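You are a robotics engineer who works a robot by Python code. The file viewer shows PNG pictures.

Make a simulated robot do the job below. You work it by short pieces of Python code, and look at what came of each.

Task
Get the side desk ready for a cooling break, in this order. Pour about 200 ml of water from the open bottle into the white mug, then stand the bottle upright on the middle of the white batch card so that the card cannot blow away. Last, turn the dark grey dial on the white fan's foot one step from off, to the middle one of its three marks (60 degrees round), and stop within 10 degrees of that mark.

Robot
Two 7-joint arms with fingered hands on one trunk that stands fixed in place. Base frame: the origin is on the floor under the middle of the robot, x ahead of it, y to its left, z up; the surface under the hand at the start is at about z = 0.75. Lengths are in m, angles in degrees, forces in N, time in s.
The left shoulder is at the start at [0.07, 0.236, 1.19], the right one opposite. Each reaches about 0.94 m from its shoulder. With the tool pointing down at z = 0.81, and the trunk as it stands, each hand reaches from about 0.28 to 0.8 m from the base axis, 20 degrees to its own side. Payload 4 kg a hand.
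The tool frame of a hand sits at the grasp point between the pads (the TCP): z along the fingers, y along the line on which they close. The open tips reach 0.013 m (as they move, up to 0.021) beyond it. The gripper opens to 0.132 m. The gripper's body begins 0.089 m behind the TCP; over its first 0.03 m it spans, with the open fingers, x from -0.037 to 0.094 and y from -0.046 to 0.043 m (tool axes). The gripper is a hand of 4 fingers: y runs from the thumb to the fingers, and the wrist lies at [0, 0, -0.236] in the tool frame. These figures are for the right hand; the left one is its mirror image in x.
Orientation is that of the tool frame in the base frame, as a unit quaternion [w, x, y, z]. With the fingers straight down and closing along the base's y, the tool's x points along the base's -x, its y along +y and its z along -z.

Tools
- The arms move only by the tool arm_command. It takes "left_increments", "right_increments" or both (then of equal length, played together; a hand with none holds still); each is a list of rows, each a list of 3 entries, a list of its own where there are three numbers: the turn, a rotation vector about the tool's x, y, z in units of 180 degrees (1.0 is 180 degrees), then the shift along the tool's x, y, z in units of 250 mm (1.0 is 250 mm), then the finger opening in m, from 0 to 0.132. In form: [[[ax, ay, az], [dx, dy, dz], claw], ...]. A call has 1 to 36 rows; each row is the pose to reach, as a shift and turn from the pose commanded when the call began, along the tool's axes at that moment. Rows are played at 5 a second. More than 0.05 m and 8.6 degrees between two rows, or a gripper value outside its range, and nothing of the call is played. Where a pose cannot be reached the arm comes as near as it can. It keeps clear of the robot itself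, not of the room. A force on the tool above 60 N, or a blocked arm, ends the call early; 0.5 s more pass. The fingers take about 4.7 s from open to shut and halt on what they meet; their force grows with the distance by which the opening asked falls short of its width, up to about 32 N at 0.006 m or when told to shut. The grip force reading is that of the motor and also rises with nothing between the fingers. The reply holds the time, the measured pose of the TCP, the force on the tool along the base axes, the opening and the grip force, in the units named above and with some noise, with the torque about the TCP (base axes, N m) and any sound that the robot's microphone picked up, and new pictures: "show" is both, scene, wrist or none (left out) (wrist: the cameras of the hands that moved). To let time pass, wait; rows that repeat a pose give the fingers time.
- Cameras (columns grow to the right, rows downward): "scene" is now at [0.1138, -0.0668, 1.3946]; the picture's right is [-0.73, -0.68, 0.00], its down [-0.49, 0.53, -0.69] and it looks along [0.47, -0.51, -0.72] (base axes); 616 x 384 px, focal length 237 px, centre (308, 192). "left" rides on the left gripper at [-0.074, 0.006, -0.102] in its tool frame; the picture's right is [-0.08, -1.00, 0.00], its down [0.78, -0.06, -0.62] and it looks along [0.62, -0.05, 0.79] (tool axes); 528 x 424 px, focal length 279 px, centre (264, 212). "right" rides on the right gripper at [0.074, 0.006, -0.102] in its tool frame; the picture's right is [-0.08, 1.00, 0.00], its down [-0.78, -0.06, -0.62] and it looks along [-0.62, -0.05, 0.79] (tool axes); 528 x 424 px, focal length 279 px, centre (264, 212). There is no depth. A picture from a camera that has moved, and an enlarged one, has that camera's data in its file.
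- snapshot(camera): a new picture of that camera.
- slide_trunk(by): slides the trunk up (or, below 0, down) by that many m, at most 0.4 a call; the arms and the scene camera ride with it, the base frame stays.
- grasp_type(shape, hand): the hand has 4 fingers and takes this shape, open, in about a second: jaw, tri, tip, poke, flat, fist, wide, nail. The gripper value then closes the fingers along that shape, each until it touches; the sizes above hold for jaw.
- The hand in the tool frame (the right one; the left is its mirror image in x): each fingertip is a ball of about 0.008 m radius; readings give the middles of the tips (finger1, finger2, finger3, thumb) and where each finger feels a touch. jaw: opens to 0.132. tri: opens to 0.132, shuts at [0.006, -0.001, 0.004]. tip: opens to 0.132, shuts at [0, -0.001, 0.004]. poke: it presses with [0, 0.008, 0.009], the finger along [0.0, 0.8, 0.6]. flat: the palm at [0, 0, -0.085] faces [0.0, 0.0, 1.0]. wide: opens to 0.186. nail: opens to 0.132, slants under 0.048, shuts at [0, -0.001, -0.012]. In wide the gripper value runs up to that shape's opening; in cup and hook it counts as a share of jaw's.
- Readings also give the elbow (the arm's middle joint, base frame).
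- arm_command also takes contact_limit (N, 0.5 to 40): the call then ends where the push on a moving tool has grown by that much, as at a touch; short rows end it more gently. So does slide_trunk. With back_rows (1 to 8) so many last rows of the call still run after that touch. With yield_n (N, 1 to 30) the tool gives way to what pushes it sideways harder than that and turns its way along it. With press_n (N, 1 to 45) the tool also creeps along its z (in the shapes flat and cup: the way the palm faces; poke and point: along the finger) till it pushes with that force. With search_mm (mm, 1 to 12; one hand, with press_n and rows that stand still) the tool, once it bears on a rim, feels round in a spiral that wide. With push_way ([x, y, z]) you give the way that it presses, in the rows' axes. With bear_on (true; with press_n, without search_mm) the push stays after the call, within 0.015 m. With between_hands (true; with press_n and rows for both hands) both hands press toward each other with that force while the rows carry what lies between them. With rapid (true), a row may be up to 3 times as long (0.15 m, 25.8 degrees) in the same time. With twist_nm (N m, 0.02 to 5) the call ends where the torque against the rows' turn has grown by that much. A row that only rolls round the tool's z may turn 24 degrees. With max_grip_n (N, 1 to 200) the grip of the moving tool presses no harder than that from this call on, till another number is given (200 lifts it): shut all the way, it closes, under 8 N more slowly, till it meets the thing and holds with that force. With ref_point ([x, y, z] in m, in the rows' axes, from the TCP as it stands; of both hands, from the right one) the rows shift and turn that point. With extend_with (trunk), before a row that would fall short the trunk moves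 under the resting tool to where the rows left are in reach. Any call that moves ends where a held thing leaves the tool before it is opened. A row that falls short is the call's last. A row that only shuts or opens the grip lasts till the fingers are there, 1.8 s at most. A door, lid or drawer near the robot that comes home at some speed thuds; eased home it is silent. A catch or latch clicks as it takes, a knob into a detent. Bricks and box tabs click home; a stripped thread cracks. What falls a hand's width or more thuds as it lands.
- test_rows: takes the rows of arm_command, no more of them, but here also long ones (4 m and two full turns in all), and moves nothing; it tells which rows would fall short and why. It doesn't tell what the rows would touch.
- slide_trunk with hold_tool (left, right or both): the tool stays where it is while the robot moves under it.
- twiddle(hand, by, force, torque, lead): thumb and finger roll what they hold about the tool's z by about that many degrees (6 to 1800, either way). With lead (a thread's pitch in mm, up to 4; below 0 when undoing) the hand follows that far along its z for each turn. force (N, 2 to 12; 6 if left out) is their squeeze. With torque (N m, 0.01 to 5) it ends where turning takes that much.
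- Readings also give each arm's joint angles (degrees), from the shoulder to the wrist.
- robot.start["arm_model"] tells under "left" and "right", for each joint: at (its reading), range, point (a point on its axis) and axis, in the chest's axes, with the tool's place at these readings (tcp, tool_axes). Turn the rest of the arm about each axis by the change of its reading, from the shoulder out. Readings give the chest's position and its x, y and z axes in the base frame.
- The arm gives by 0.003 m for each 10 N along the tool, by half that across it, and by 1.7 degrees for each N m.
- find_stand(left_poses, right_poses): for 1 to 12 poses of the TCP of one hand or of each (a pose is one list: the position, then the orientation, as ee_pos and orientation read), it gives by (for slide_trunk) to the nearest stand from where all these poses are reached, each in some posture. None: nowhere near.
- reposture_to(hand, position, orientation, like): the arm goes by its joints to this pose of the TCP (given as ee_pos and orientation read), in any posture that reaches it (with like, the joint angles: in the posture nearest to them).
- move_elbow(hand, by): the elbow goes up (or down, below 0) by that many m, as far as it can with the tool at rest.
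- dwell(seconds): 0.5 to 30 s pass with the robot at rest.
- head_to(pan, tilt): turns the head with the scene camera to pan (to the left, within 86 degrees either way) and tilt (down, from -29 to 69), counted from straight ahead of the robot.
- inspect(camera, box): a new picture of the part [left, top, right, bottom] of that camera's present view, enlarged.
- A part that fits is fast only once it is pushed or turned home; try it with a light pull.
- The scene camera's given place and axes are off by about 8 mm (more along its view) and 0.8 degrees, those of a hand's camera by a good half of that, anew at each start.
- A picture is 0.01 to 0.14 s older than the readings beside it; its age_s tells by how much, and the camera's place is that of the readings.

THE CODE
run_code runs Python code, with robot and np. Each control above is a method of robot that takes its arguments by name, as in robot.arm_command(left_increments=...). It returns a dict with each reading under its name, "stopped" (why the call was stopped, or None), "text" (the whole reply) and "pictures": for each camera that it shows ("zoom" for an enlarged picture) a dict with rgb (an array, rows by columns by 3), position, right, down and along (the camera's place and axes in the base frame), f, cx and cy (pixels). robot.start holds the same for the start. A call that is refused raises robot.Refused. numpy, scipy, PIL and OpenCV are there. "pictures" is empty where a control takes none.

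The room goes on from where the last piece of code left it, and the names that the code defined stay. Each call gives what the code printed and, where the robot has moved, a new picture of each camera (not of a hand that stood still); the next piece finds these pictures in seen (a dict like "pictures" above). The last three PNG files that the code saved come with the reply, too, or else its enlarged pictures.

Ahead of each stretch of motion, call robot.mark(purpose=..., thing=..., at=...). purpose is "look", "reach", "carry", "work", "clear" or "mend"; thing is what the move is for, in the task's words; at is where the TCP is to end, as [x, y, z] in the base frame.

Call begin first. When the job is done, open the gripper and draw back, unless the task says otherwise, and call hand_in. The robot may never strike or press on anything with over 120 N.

Request:
begin()

```text
The code runs in /workdir/runs/start0.
t: 0.0
left_ee_pos: [0.4857, -0.0056, 1.1734]
left_orientation: [0.0, 0.001, 1.0, -0.001]
left_force: [1.4, -0.4, 0.2]
left_moment: [-0.02, -0.03, 0.0]
left_width: 0.1316
left_gripper_force: 0.1
left_shape: jaw
left_fingertips: [[-0.0226, 0.0745, 0.0044], [0.0001, 0.0741, 0.0049], [0.0231, 0.074, 0.0049], [-0.0002, -0.0764, 0.0042]]
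left_joint angles: [144.3, 3.7, -114.6, 85.3, -76.6, 55.3, -103.9]
left_elbow: [0.2829, 0.2299, 1.4641]
right_ee_pos: [0.4066, -0.4767, 1.0761]
right_orientation: [-0.001, 0.0, 1.0, 0.0]
right_force: [0.4, 0.1, -0.2]
right_moment: [0.02, -0.01, -0.01]
right_width: 0.1317
right_gripper_force: 0.0
right_shape: jaw
right_fingertips: [[0.0229, 0.0741, 0.0051], [0.0008, 0.0741, 0.0044], [-0.0234, 0.074, 0.0056], [0.0, -0.0748, 0.0039]]
right_joint angles: [-4.1, 124.3, 11.7, 109.5, -83.3, 34.1, 26.5]
right_elbow: [0.1158, -0.5189, 1.3917]
trunk travel left (down, up): [-0.669, 0.271]
chest position: [0.0025, -0.0027, 1.1909]
chest axes: [[1.0, -0.0004, -0.0027], [0.0004, 1.0, 0.0018], [0.0027, -0.0018, 1.0]]
head pan, tilt: [-46.9, 45.9]
at 0 s; pictures: scene, right, left
```

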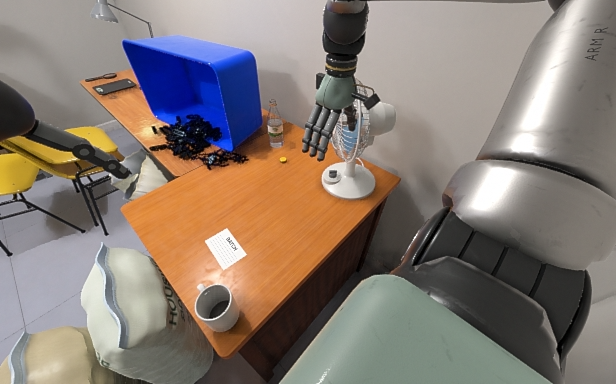

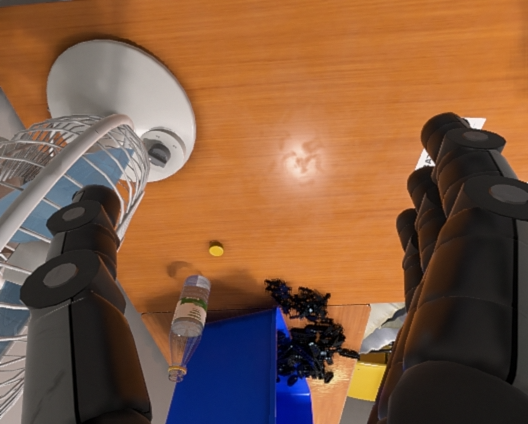

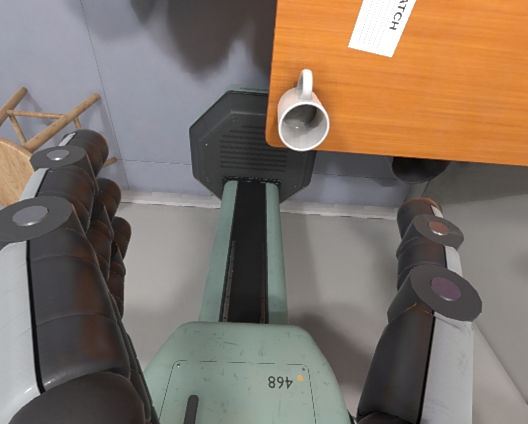

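```python
import numpy as np, json
from PIL import Image
S=robot.start
for k,v in S.items():
    if k not in('pictures','text'): print(k,v)
for c,p in S['pictures'].items():
    print(c,{k:(v if k!='rgb' else v.shape) for k,v in p.items()})
z1=robot.inspect(camera='scene',box=[240,85,320,175])
z2=robot.inspect(camera='scene',box=[300,130,400,210])
z3=robot.inspect(camera='scene',box=[170,215,290,345])
for z in (z1,z2,z3):
    p=z['pictures']['zoom'];print({k:(v if k!='rgb' else v.shape) for k,v in p.items()})
```

```text
stopped None
t 0.0
left_ee_pos [0.4857, -0.0056, 1.1734]
left_orientation [0.0, 0.001, 1.0, -0.001]
left_force [1.4, -0.4, 0.2]
left_moment [-0.02, -0.03, 0.0]
left_width 0.1316
left_gripper_force 0.1
left_shape jaw
left_fingertips [[-0.0226, 0.0745, 0.0044], [0.0001, 0.0741, 0.0049], [0.0231, 0.074, 0.0049], [-0.0002, -0.0764, 0.0042]]
left_joint angles [144.3, 3.7, -114.6, 85.3, -76.6, 55.3, -103.9]
left_elbow [0.2829, 0.2299, 1.4641]
right_ee_pos [0.4066, -0.4767, 1.0761]
right_orientation [-0.001, 0.0, 1.0, 0.0]
right_force [0.4, 0.1, -0.2]
right_moment [0.02, -0.01, -0.01]
right_width 0.1317
right_gripper_force 0.0
right_shape jaw
right_fingertips [[0.0229, 0.0741, 0.0051], [0.0008, 0.0741, 0.0044], [-0.0234, 0.074, 0.0056], [0.0, -0.0748, 0.0039]]
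right_joint angles [-4.1, 124.3, 11.7, 109.5, -83.3, 34.1, 26.5]
right_elbow [0.1158, -0.5189, 1.3917]
trunk travel left (down, up) [-0.669, 0.271]
chest position [0.0025, -0.0027, 1.1909]
chest axes [[1.0, -0.0004, -0.0027], [0.0004, 1.0, 0.0018], [0.0027, -0.0018, 1.0]]
head pan, tilt [-46.9, 45.9]
arm_model {'left': {'at': [144.27, 3.67, -114.64, 85.34, -76.63, 55.33, -103.95], 'range': [[-66.0, 170.0], [-23.0, 147.0], [-147.0, 147.0], [2.0, 144.0], [-84.0, 84.0], [-115.0, 115.0], [-172.0, 172.0]], 'point': [[0.0667, 0.1644, 0.0002], [0.0667, 0.2376, 0.0], [0.1272, 0.2445, 0.0846], [0.2801, 0.2319, 0.2759], [0.4147, -0.0157, 0.2662], [0.4775, -0.0003, 0.2218], [0.4778, -0.0004, 0.1668]], 'axis': [[0.0, -1.0, 0.0018], [-0.8134, 0.001, 0.5817], [-0.5805, -0.0655, -0.8116], [0.7238, 0.415, -0.5512], [-0.5483, -0.1391, -0.8247], [-0.2402, 0.9707, -0.004], [-0.0048, 0.0029, 1.0]], 'slides': [False, False, False, False, False, False, False], 'tcp': [0.4787, -0.001, -0.0145], 'tool_axes': [[-1.0, 0.0008, -0.0048], [0.0008, 1.0, -0.0029], [0.0048, -0.0029, -1.0]]}, 'right': {'at': [-4.09, 124.27, 11.69, 109.53, -83.26, 34.08, 26.49], 'range': [[-66.0, 170.0], [-23.0, 147.0], [-147.0, 147.0], [2.0, 144.0], [-84.0, 84.0], [-115.0, 115.0], [-172.0, 172.0]], 'point': [[0.0667, -0.1601, 0.0007], [0.0667, -0.2334, 0.0009], [0.0707, -0.3194, 0.0596], [0.1111, -0.5165, 0.1997], [0.38, -0.4323, 0.191], [0.3999, -0.4718, 0.1262], [0.4002, -0.472, 0.0712]], 'axis': [[0.0, -1.0, 0.0018], [-0.9977, 0.0001, 0.0685], [0.0386, -0.8254, 0.5632], [-0.1467, 0.5529, 0.8202], [0.3668, -0.7397, 0.5642], [0.8951, 0.4458, 0.0026], [0.0044, -0.0029, -1.0]], 'slides': [False, False, False, False, False, False, False], 'tcp': [0.401, -0.4725, -0.1102], 'tool_axes': [[-1.0, 0.0003, -0.0044], [0.0003, 1.0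, -0.0029], [0.0044, -0.0029, -1.0]]}}
scene {'position': array([ 0.1138, -0.0668,  1.3946]), 'right': array([-0.7308, -0.6826,  0.0008]), 'down': array([-0.4921,  0.5261, -0.6935]), 'along': array([ 0.473 , -0.5073, -0.7204]), 'f': 236.7, 'cx': 308.0, 'cy': 192.0, 'age_s': 0.035, 'rgb': (384, 616, 3)}
right {'position': array([ 0.3321, -0.4715,  1.1777]), 'right': array([7.880e-02, 9.968e-01, 2.000e-04]), 'down': array([ 0.7864, -0.0623,  0.6145]), 'along': array([ 0.6126, -0.0483, -0.7888]), 'f': 279.3, 'cx': 264.0, 'cy': 212.0, 'age_s': 0.016, 'rgb': (424, 528, 3)}
left {'position': array([5.5920e-01, 4.0000e-04, 1.2723e+00]), 'right': array([ 7.530e-02, -9.972e-01,  7.000e-04]), 'down': array([-0.7853, -0.0589,  0.6163]), 'along': array([-0.6145, -0.047 , -0.7875]), 'f': 279.3, 'cx': 264.0, 'cy': 212.0, 'age_s': 0.046, 'rgb': (424, 528, 3)}
{'position': array([ 0.1138, -0.0668,  1.3946]), 'right': array([-0.7308, -0.6826,  0.0008]), 'down': array([-0.4921,  0.5261, -0.6935]), 'along': array([ 0.473 , -0.5073, -0.7204]), 'f': 1009.8, 'cx': 427.5, 'cy': 456.5, 'age_s': 0.035, 'rgb': (384, 616, 3)}
{'position': array([ 0.1138, -0.0668,  1.3946]), 'right': array([-0.7308, -0.6826,  0.0008]), 'down': array([-0.4921,  0.5261, -0.6935]), 'along': array([ 0.473 , -0.5073, -0.7204]), 'f': 1136.0, 'cx': 106.4, 'cy': 297.6, 'age_s': 0.035, 'rgb': (384, 616, 3)}
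{'position': array([ 0.1138, -0.0668,  1.3946]), 'right': array([-0.7308, -0.6826,  0.0008]), 'down': array([-0.4921,  0.5261, -0.6935]), 'along': array([ 0.473 , -0.5073, -0.7204]), 'f': 699.1, 'cx': 538.4, 'cy': -67.9, 'age_s': 0.035, 'rgb': (384, 616, 3)}
at 0 s; pictures: 002_zoom.png, 003_zoom.png, 004_zoom.png
```

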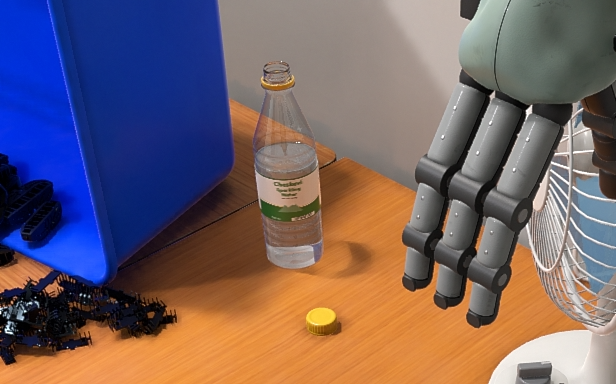

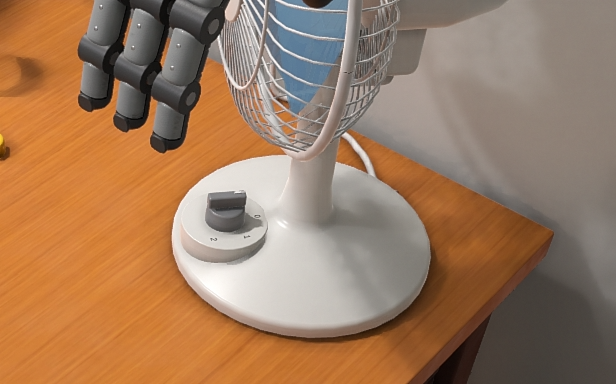

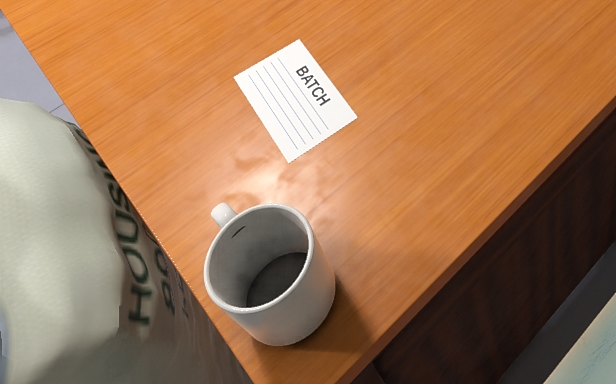

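```python
Z={}
def zoom(name,cam,box):
    r=robot.inspect(camera=cam,box=box); p=r['pictures']['zoom']; Z[name]=p
    print(name,p['rgb'].shape,p['f'],p['cx'],p['cy'])
    return p
def save(name,p,s=1.5):
    im=Image.fromarray(p['rgb'] if isinstance(p,dict) else p); im=im.resize((int(im.width*s),int(im.height*s)),Image.LANCZOS); im.save(name+'.png')
save('a',zoom('mugS','scene',[186,275,246,337]),2)
save('b',zoom('mugL','left',[258,62,348,156]),2)
save('c',zoom('botS','scene',[250,92,302,156]),2)
```

```text
mugS (384, 616, 3) 1465.9 877.8 -514.1
mugL (424, 528, 3) 1259.7 88.1 676.6
botS (384, 616, 3) 1420.0 500.0 600.0
at 0 s; pictures: a.png, b.png, c.png
```

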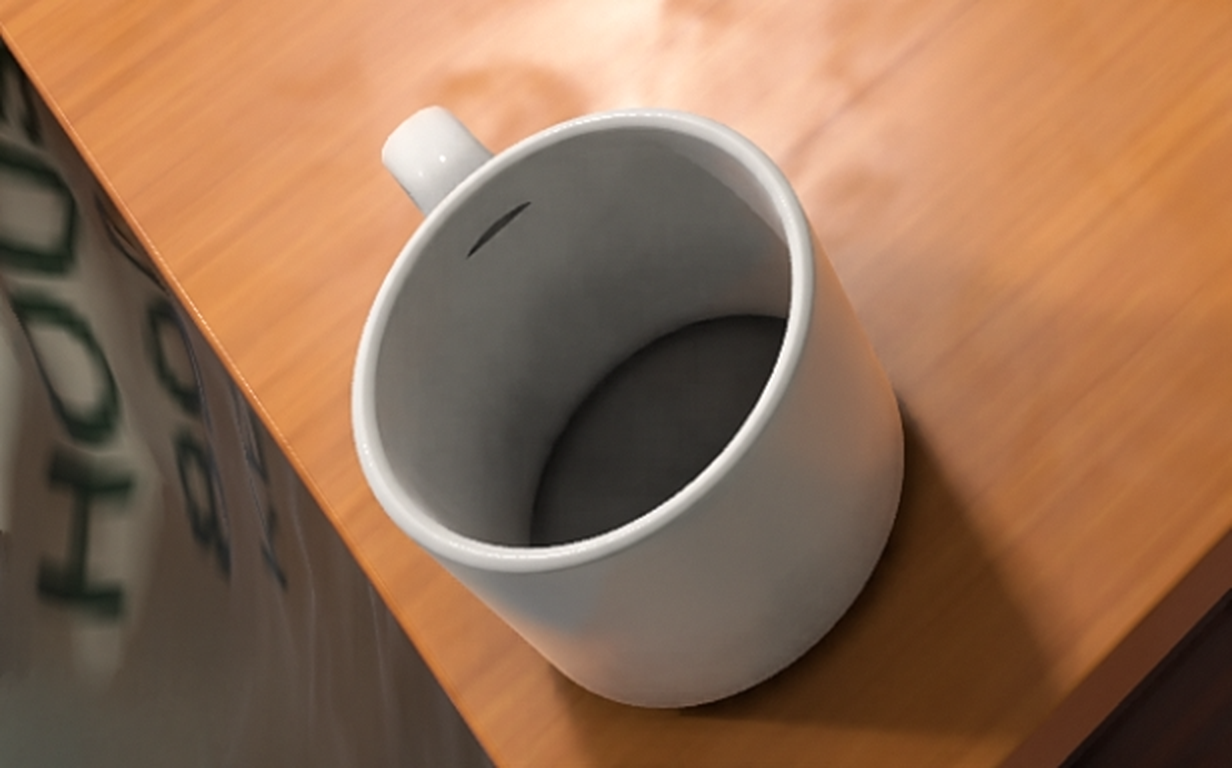

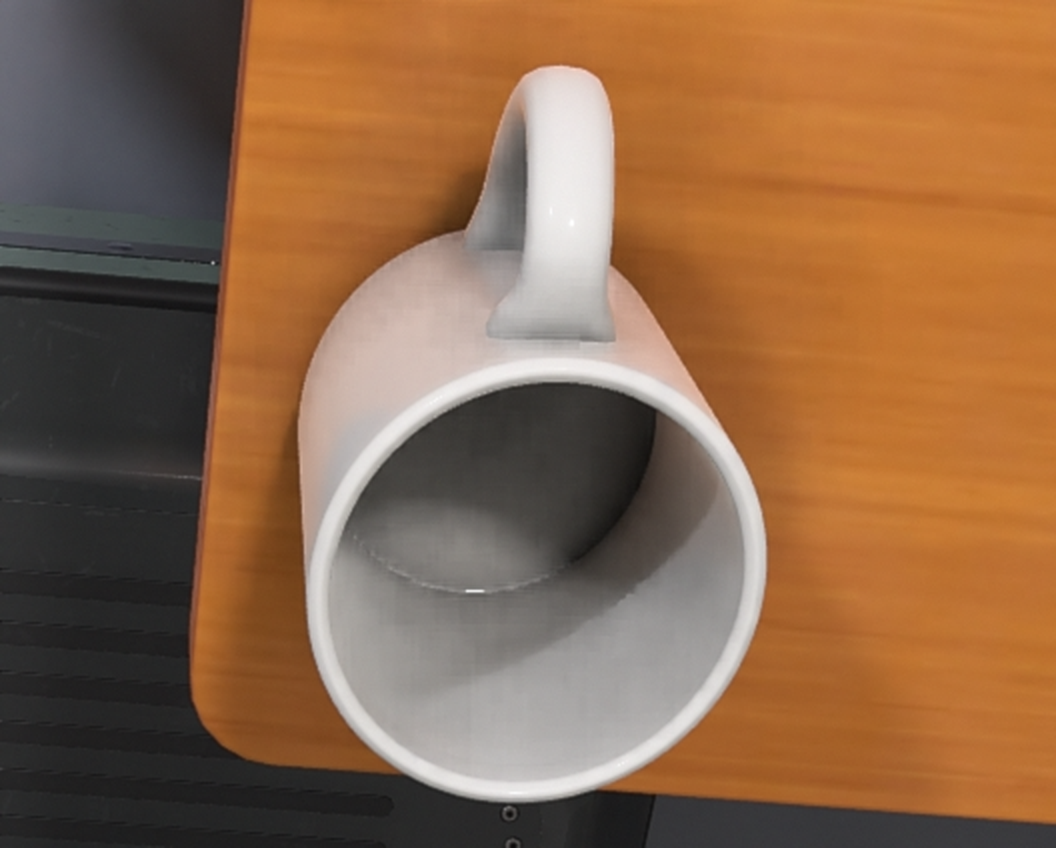

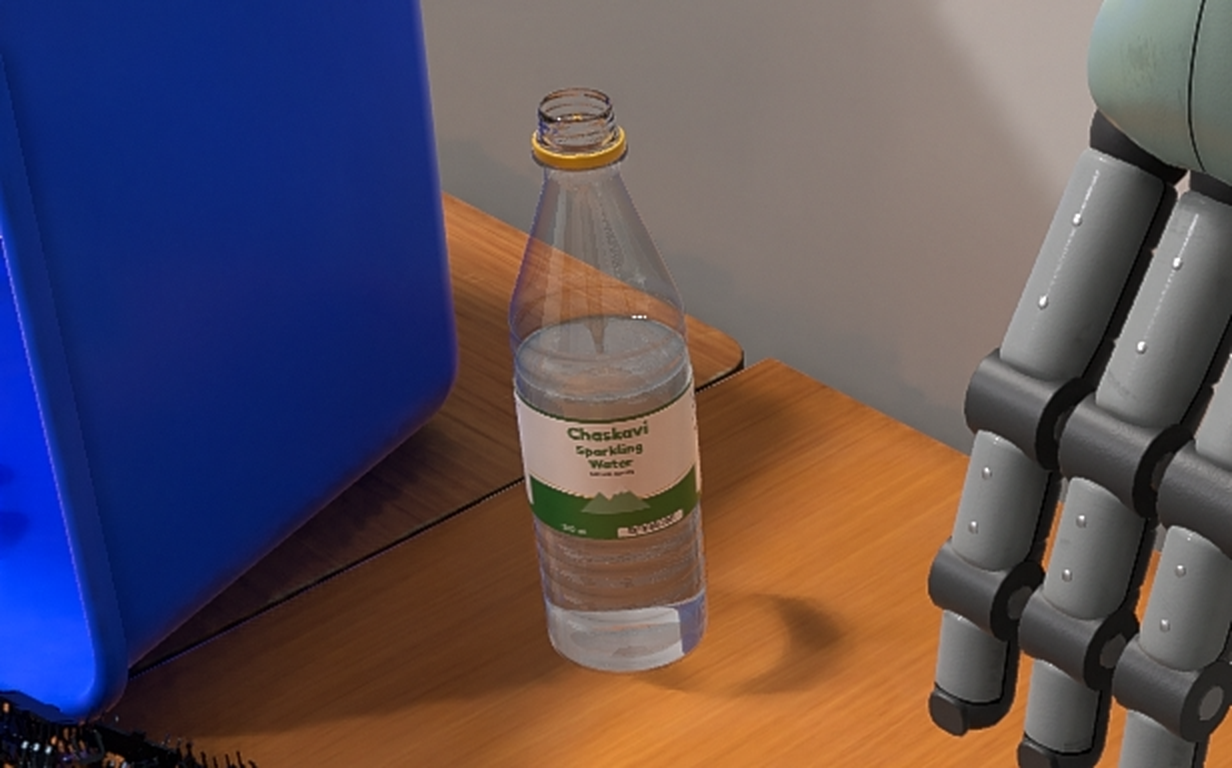

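```python
save('a',zoom('botR','right',[140,265,240,390]),2)
save('b',zoom('dialR','right',[120,115,200,190]),2)
save('c',zoom('dialS','scene',[312,160,352,192]),2)
```

```text
botR (424, 528, 3) 947.3 515.0 -179.8
dialR (424, 528, 3) 1578.8 851.9 548.4
dialS (384, 616, 3) 2840.1 20.0 384.0
at 0 s; pictures: a.png, b.png, c.png
```

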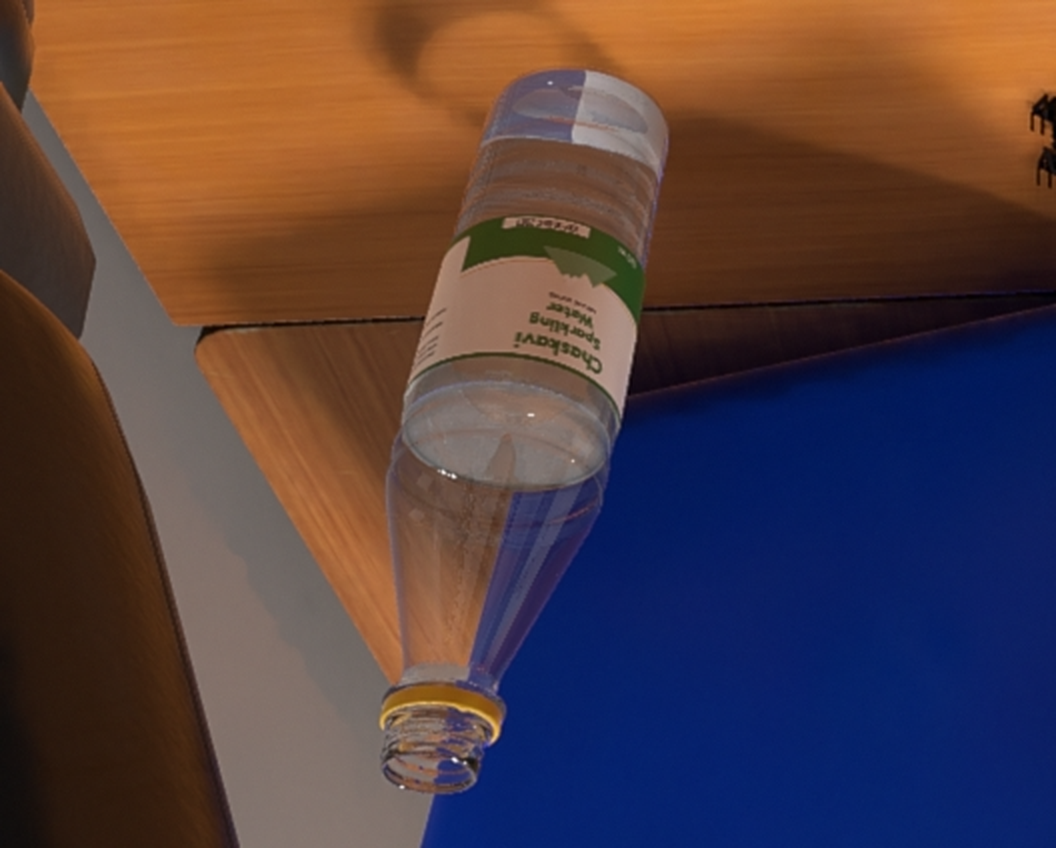

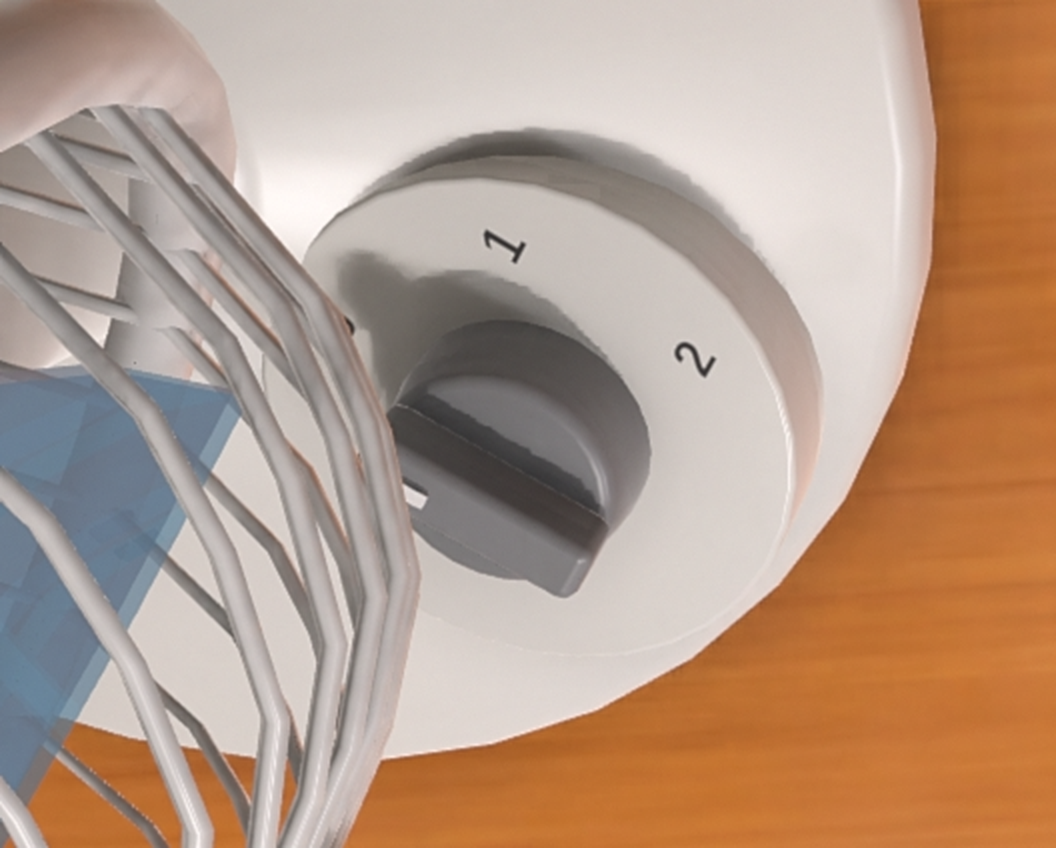

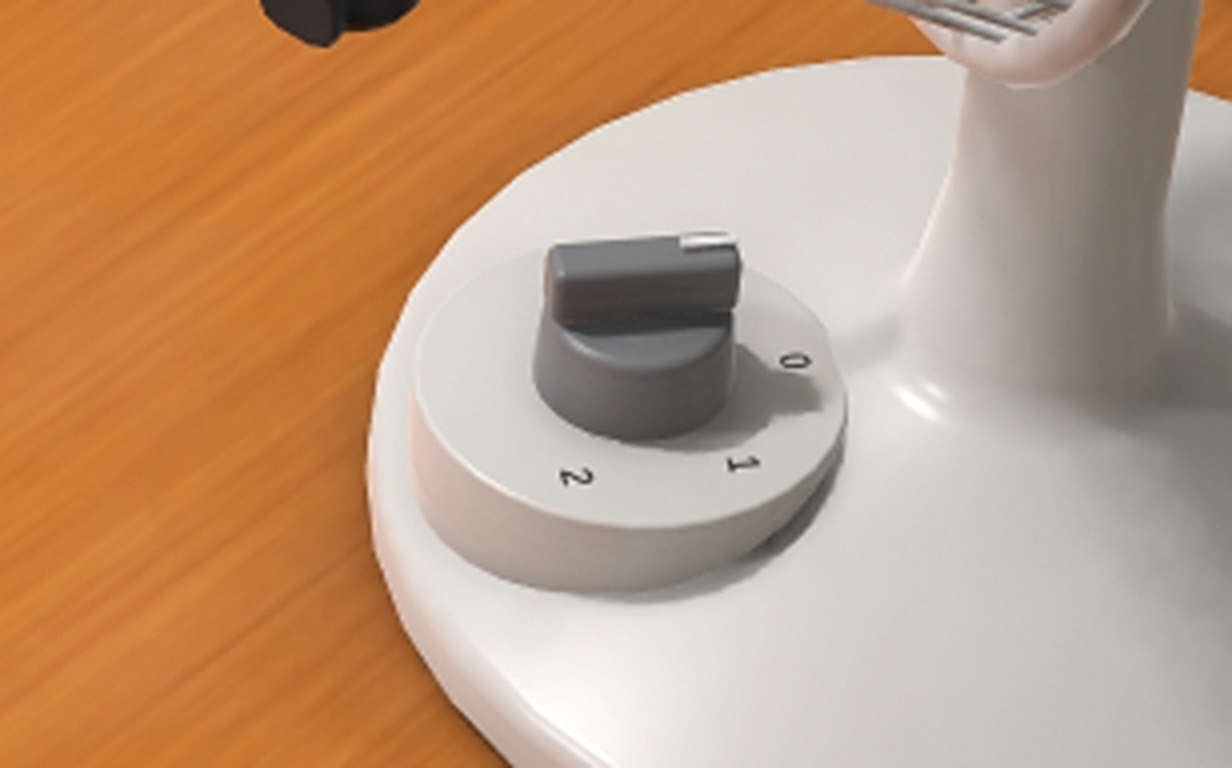

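```python
from scipy.spatial.transform import Rotation as Rot
from scipy.optimize import least_squares
np.set_printoptions(precision=4,suppress=True,linewidth=160)
def ray(p,u,v,s=1):
    u/=s;v/=s
    d=np.array(p['along'])+np.array(p['right'])*(u-p['cx'])/p['f']+np.array(p['down'])*(v-p['cy'])/p['f']
    return np.array(p['position']),d/np.linalg.norm(d)
def onz(p,u,v,z,s=1):
    o,d=ray(p,u,v,s); return o+d*(z-o[2])/d[2]
def tri(*rs):
    A=np.zeros((3,3));b=np.zeros(3)
    for o,d in rs:
        M=np.eye(3)-np.outer(d,d);A+=M;b+=M@o
    x=np.linalg.solve(A,b)
    return x,[round(float(np.linalg.norm(np.cross(x-o,d))),4) for o,d in rs]
def proj(p,X,s=1):
    d=np.asarray(X)-np.array(p['position']); z=d@np.array(p['along'])
    return np.stack([(p['cx']+p['f']*(d@np.array(p['right']))/z)*s,(p['cy']+p['f']*(d@np.array(p['down']))/z)*s],-1)
print('mouth',tri(ray(Z['botS'],575,106,2),ray(Z['botR'],428,771,2)))
print('water',tri(ray(Z['botS'],602,357,2),ray(Z['botR'],507,435,2)))
print('corner',tri(ray(Z['botS'],770,358,2),ray(Z['botR'],174,325,2)))
print('1',tri(ray(Z['dialS'],743,464,2),ray(Z['dialR'],503,245,2)))
print('2',tri(ray(Z['dialS'],576,477,2),ray(Z['dialR'],694,357,2)))
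print('mug rim',tri(ray(Z['mugS'],583,340,2),ray(Z['mugL'],537,580,2)))
P=S['pictures']
print('cap',tri(ray(P['scene'],283,159.5),ray(P['right'],216,249)))
save('a',zoom('cardS','scene',[196,220,256,276]),2)
save('b',zoom('cardL','left',[335,0,430,70]),2)
save('c',zoom('fanS','scene',[295,60,415,210]),2)
```

```text
mouth (array([ 0.8922, -0.6819,  0.9458]), [0.0084, 0.0084])
water (array([ 0.9017, -0.6867,  0.841 ]), [0.0073, 0.0073])
corner (array([ 1.0486, -0.9045,  0.6957]), [0.0093, 0.0093])
1 (array([ 0.5018, -0.6576,  0.7439]), [0.0014, 0.0014])
2 (array([ 0.52  , -0.6347,  0.7451]), [0.0009, 0.0009])
mug rim (array([ 0.3985, -0.0679,  0.843 ]), [0.0072, 0.0072])
cap (array([ 0.7891, -0.6201,  0.7146]), [0.0024, 0.0024])
cardS (384, 616, 3) 1622.9 870.3 -192.0
cardL (424, 528, 3) 1552.1 -394.6 1178.3
fanS (384, 616, 3) 605.9 187.7 337.9
at 0 s; pictures: a.png, b.png, c.png
```

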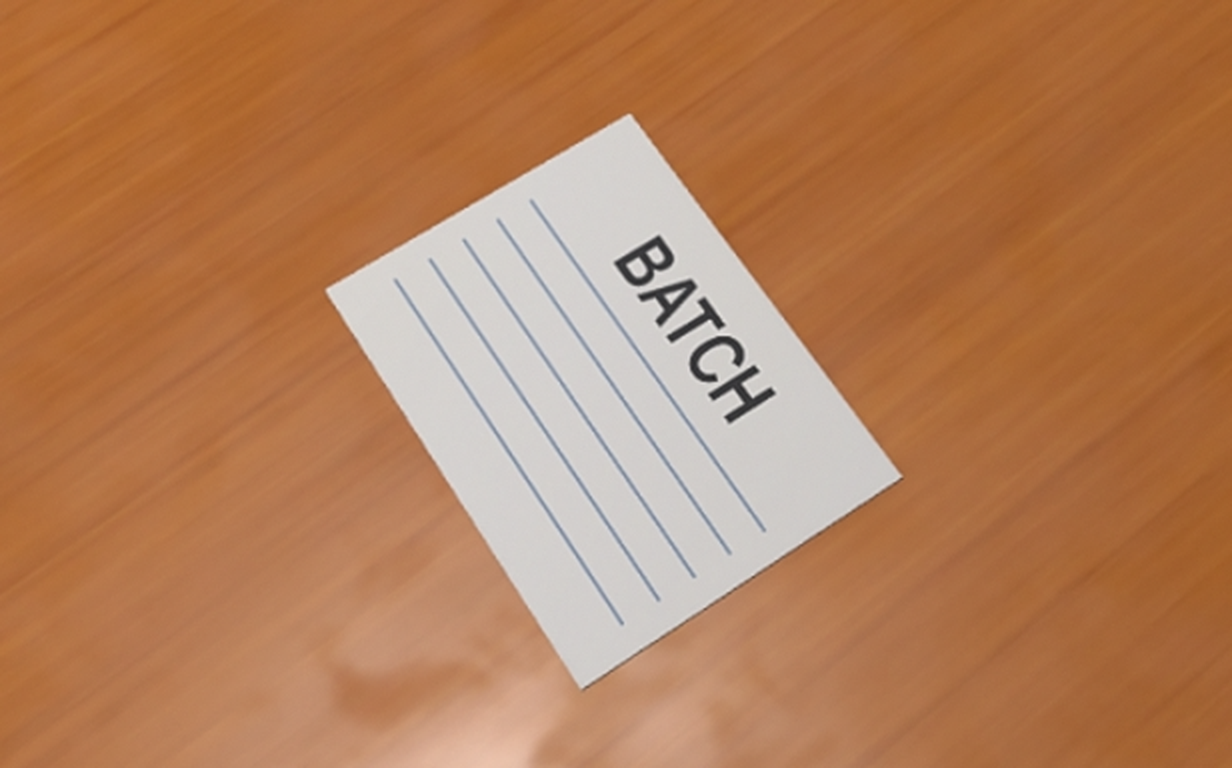

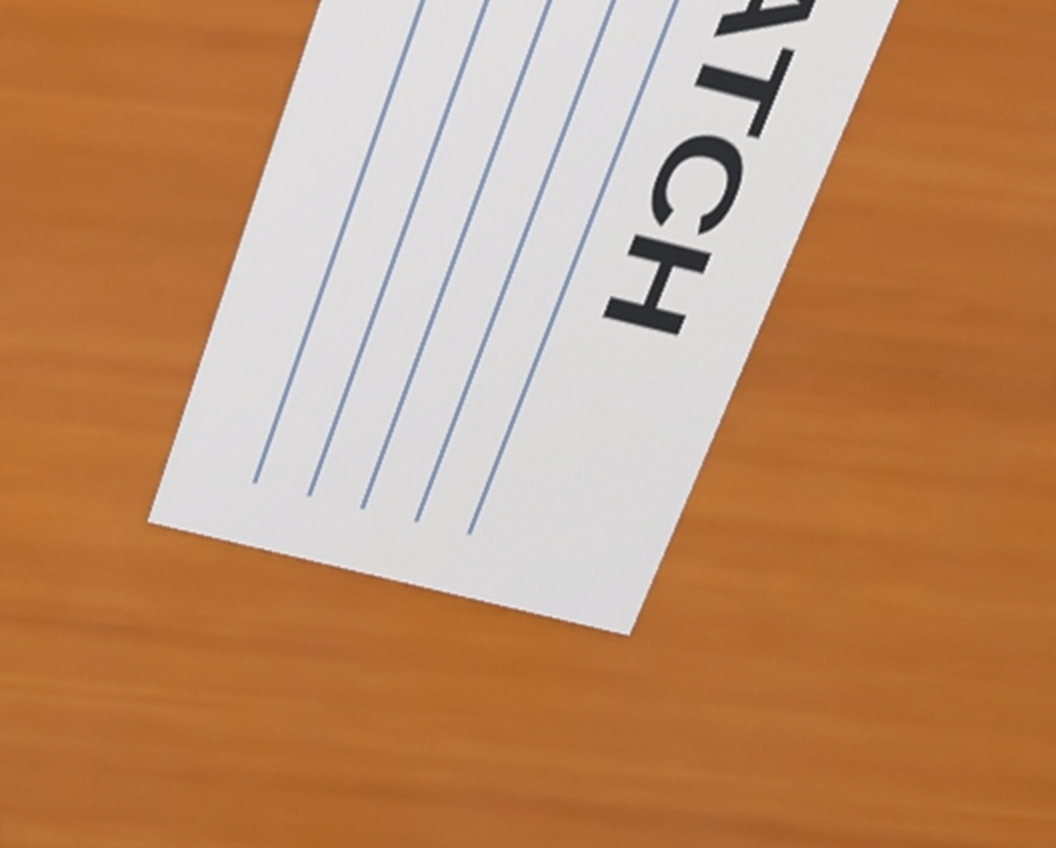

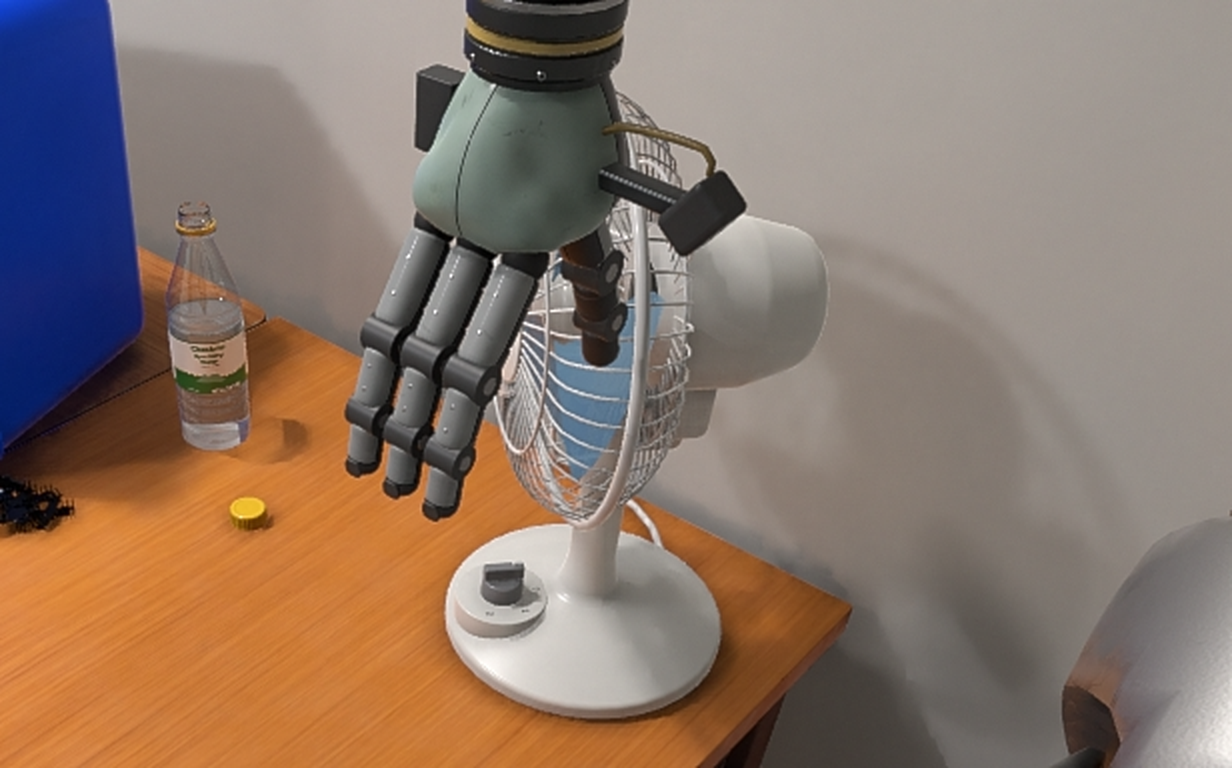

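```python
save('a',zoom('cardR','right',[400,100,500,180]),2)
save('b',zoom('capR','right',[190,225,390,345]),2)
save('c',zoom('capS','scene',[150,120,300,200]),2)
```

```text
cardR (424, 528, 3) 1474.5 -718.1 592.2
capR (424, 528, 3) 737.3 195.4 19.3
capS (384, 616, 3) 971.9 648.9 323.4
at 0 s; pictures: a.png, b.png, c.png
```

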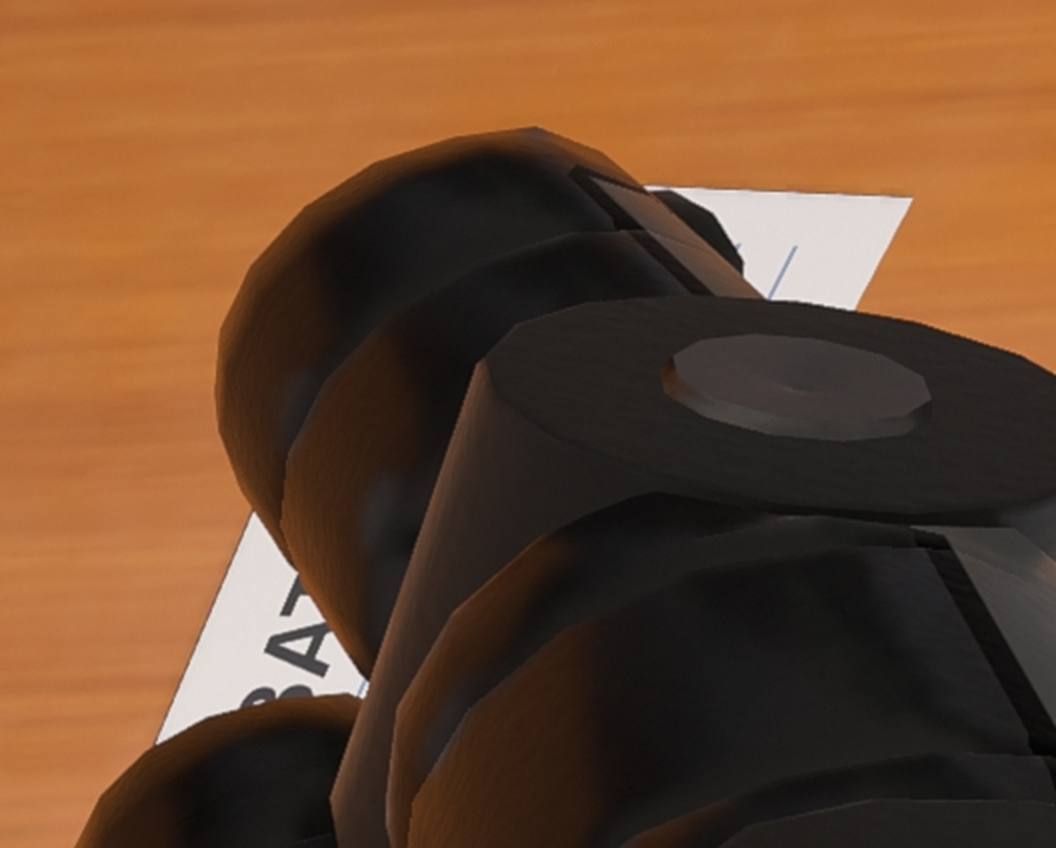

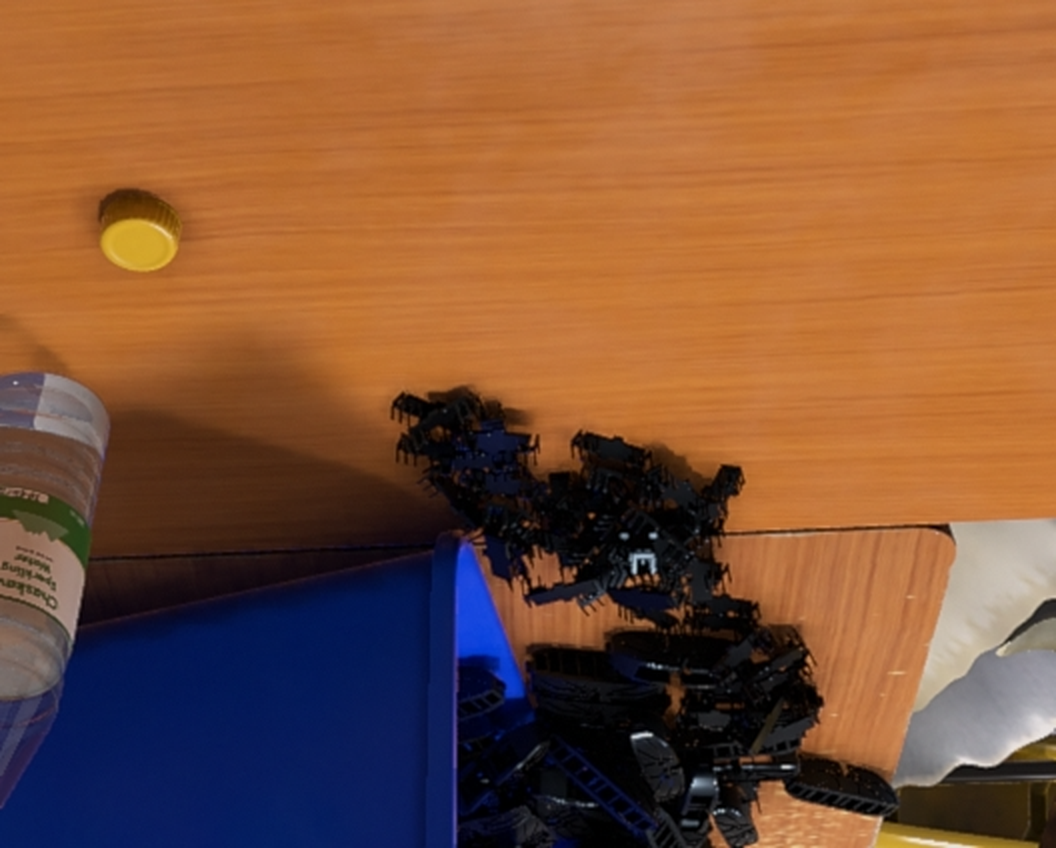

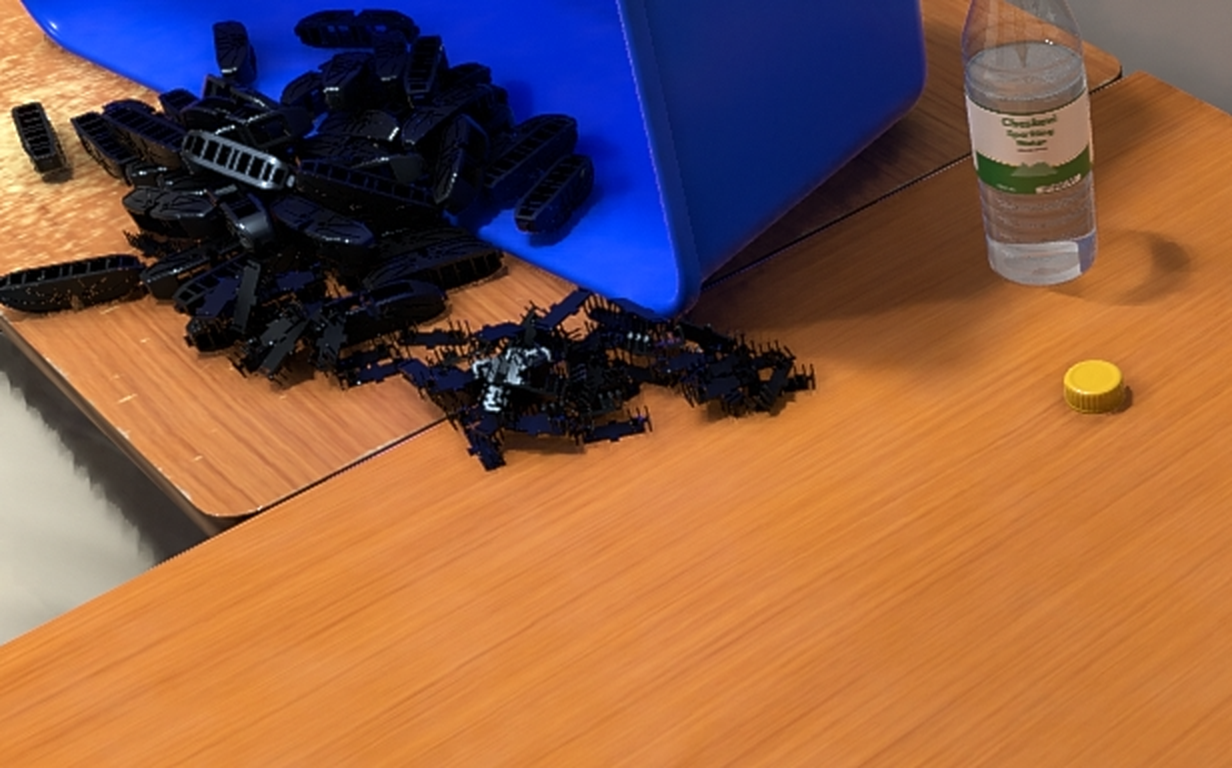

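```python
save('a',zoom('rhS','scene',[290,110,370,170]),2)
save('b',zoom('lhS','scene',[60,130,160,215]),2)
save('c',zoom('fanR','right',[0,20,230,260]),2)
```

```text
rhS (384, 616, 3) 1514.7 167.2 524.8
lhS (384, 616, 3) 1069.2 1202.5 280.1
fanR (424, 528, 3) 493.4 466.4 339.2
at 0 s; pictures: a.png, b.png, c.png
```

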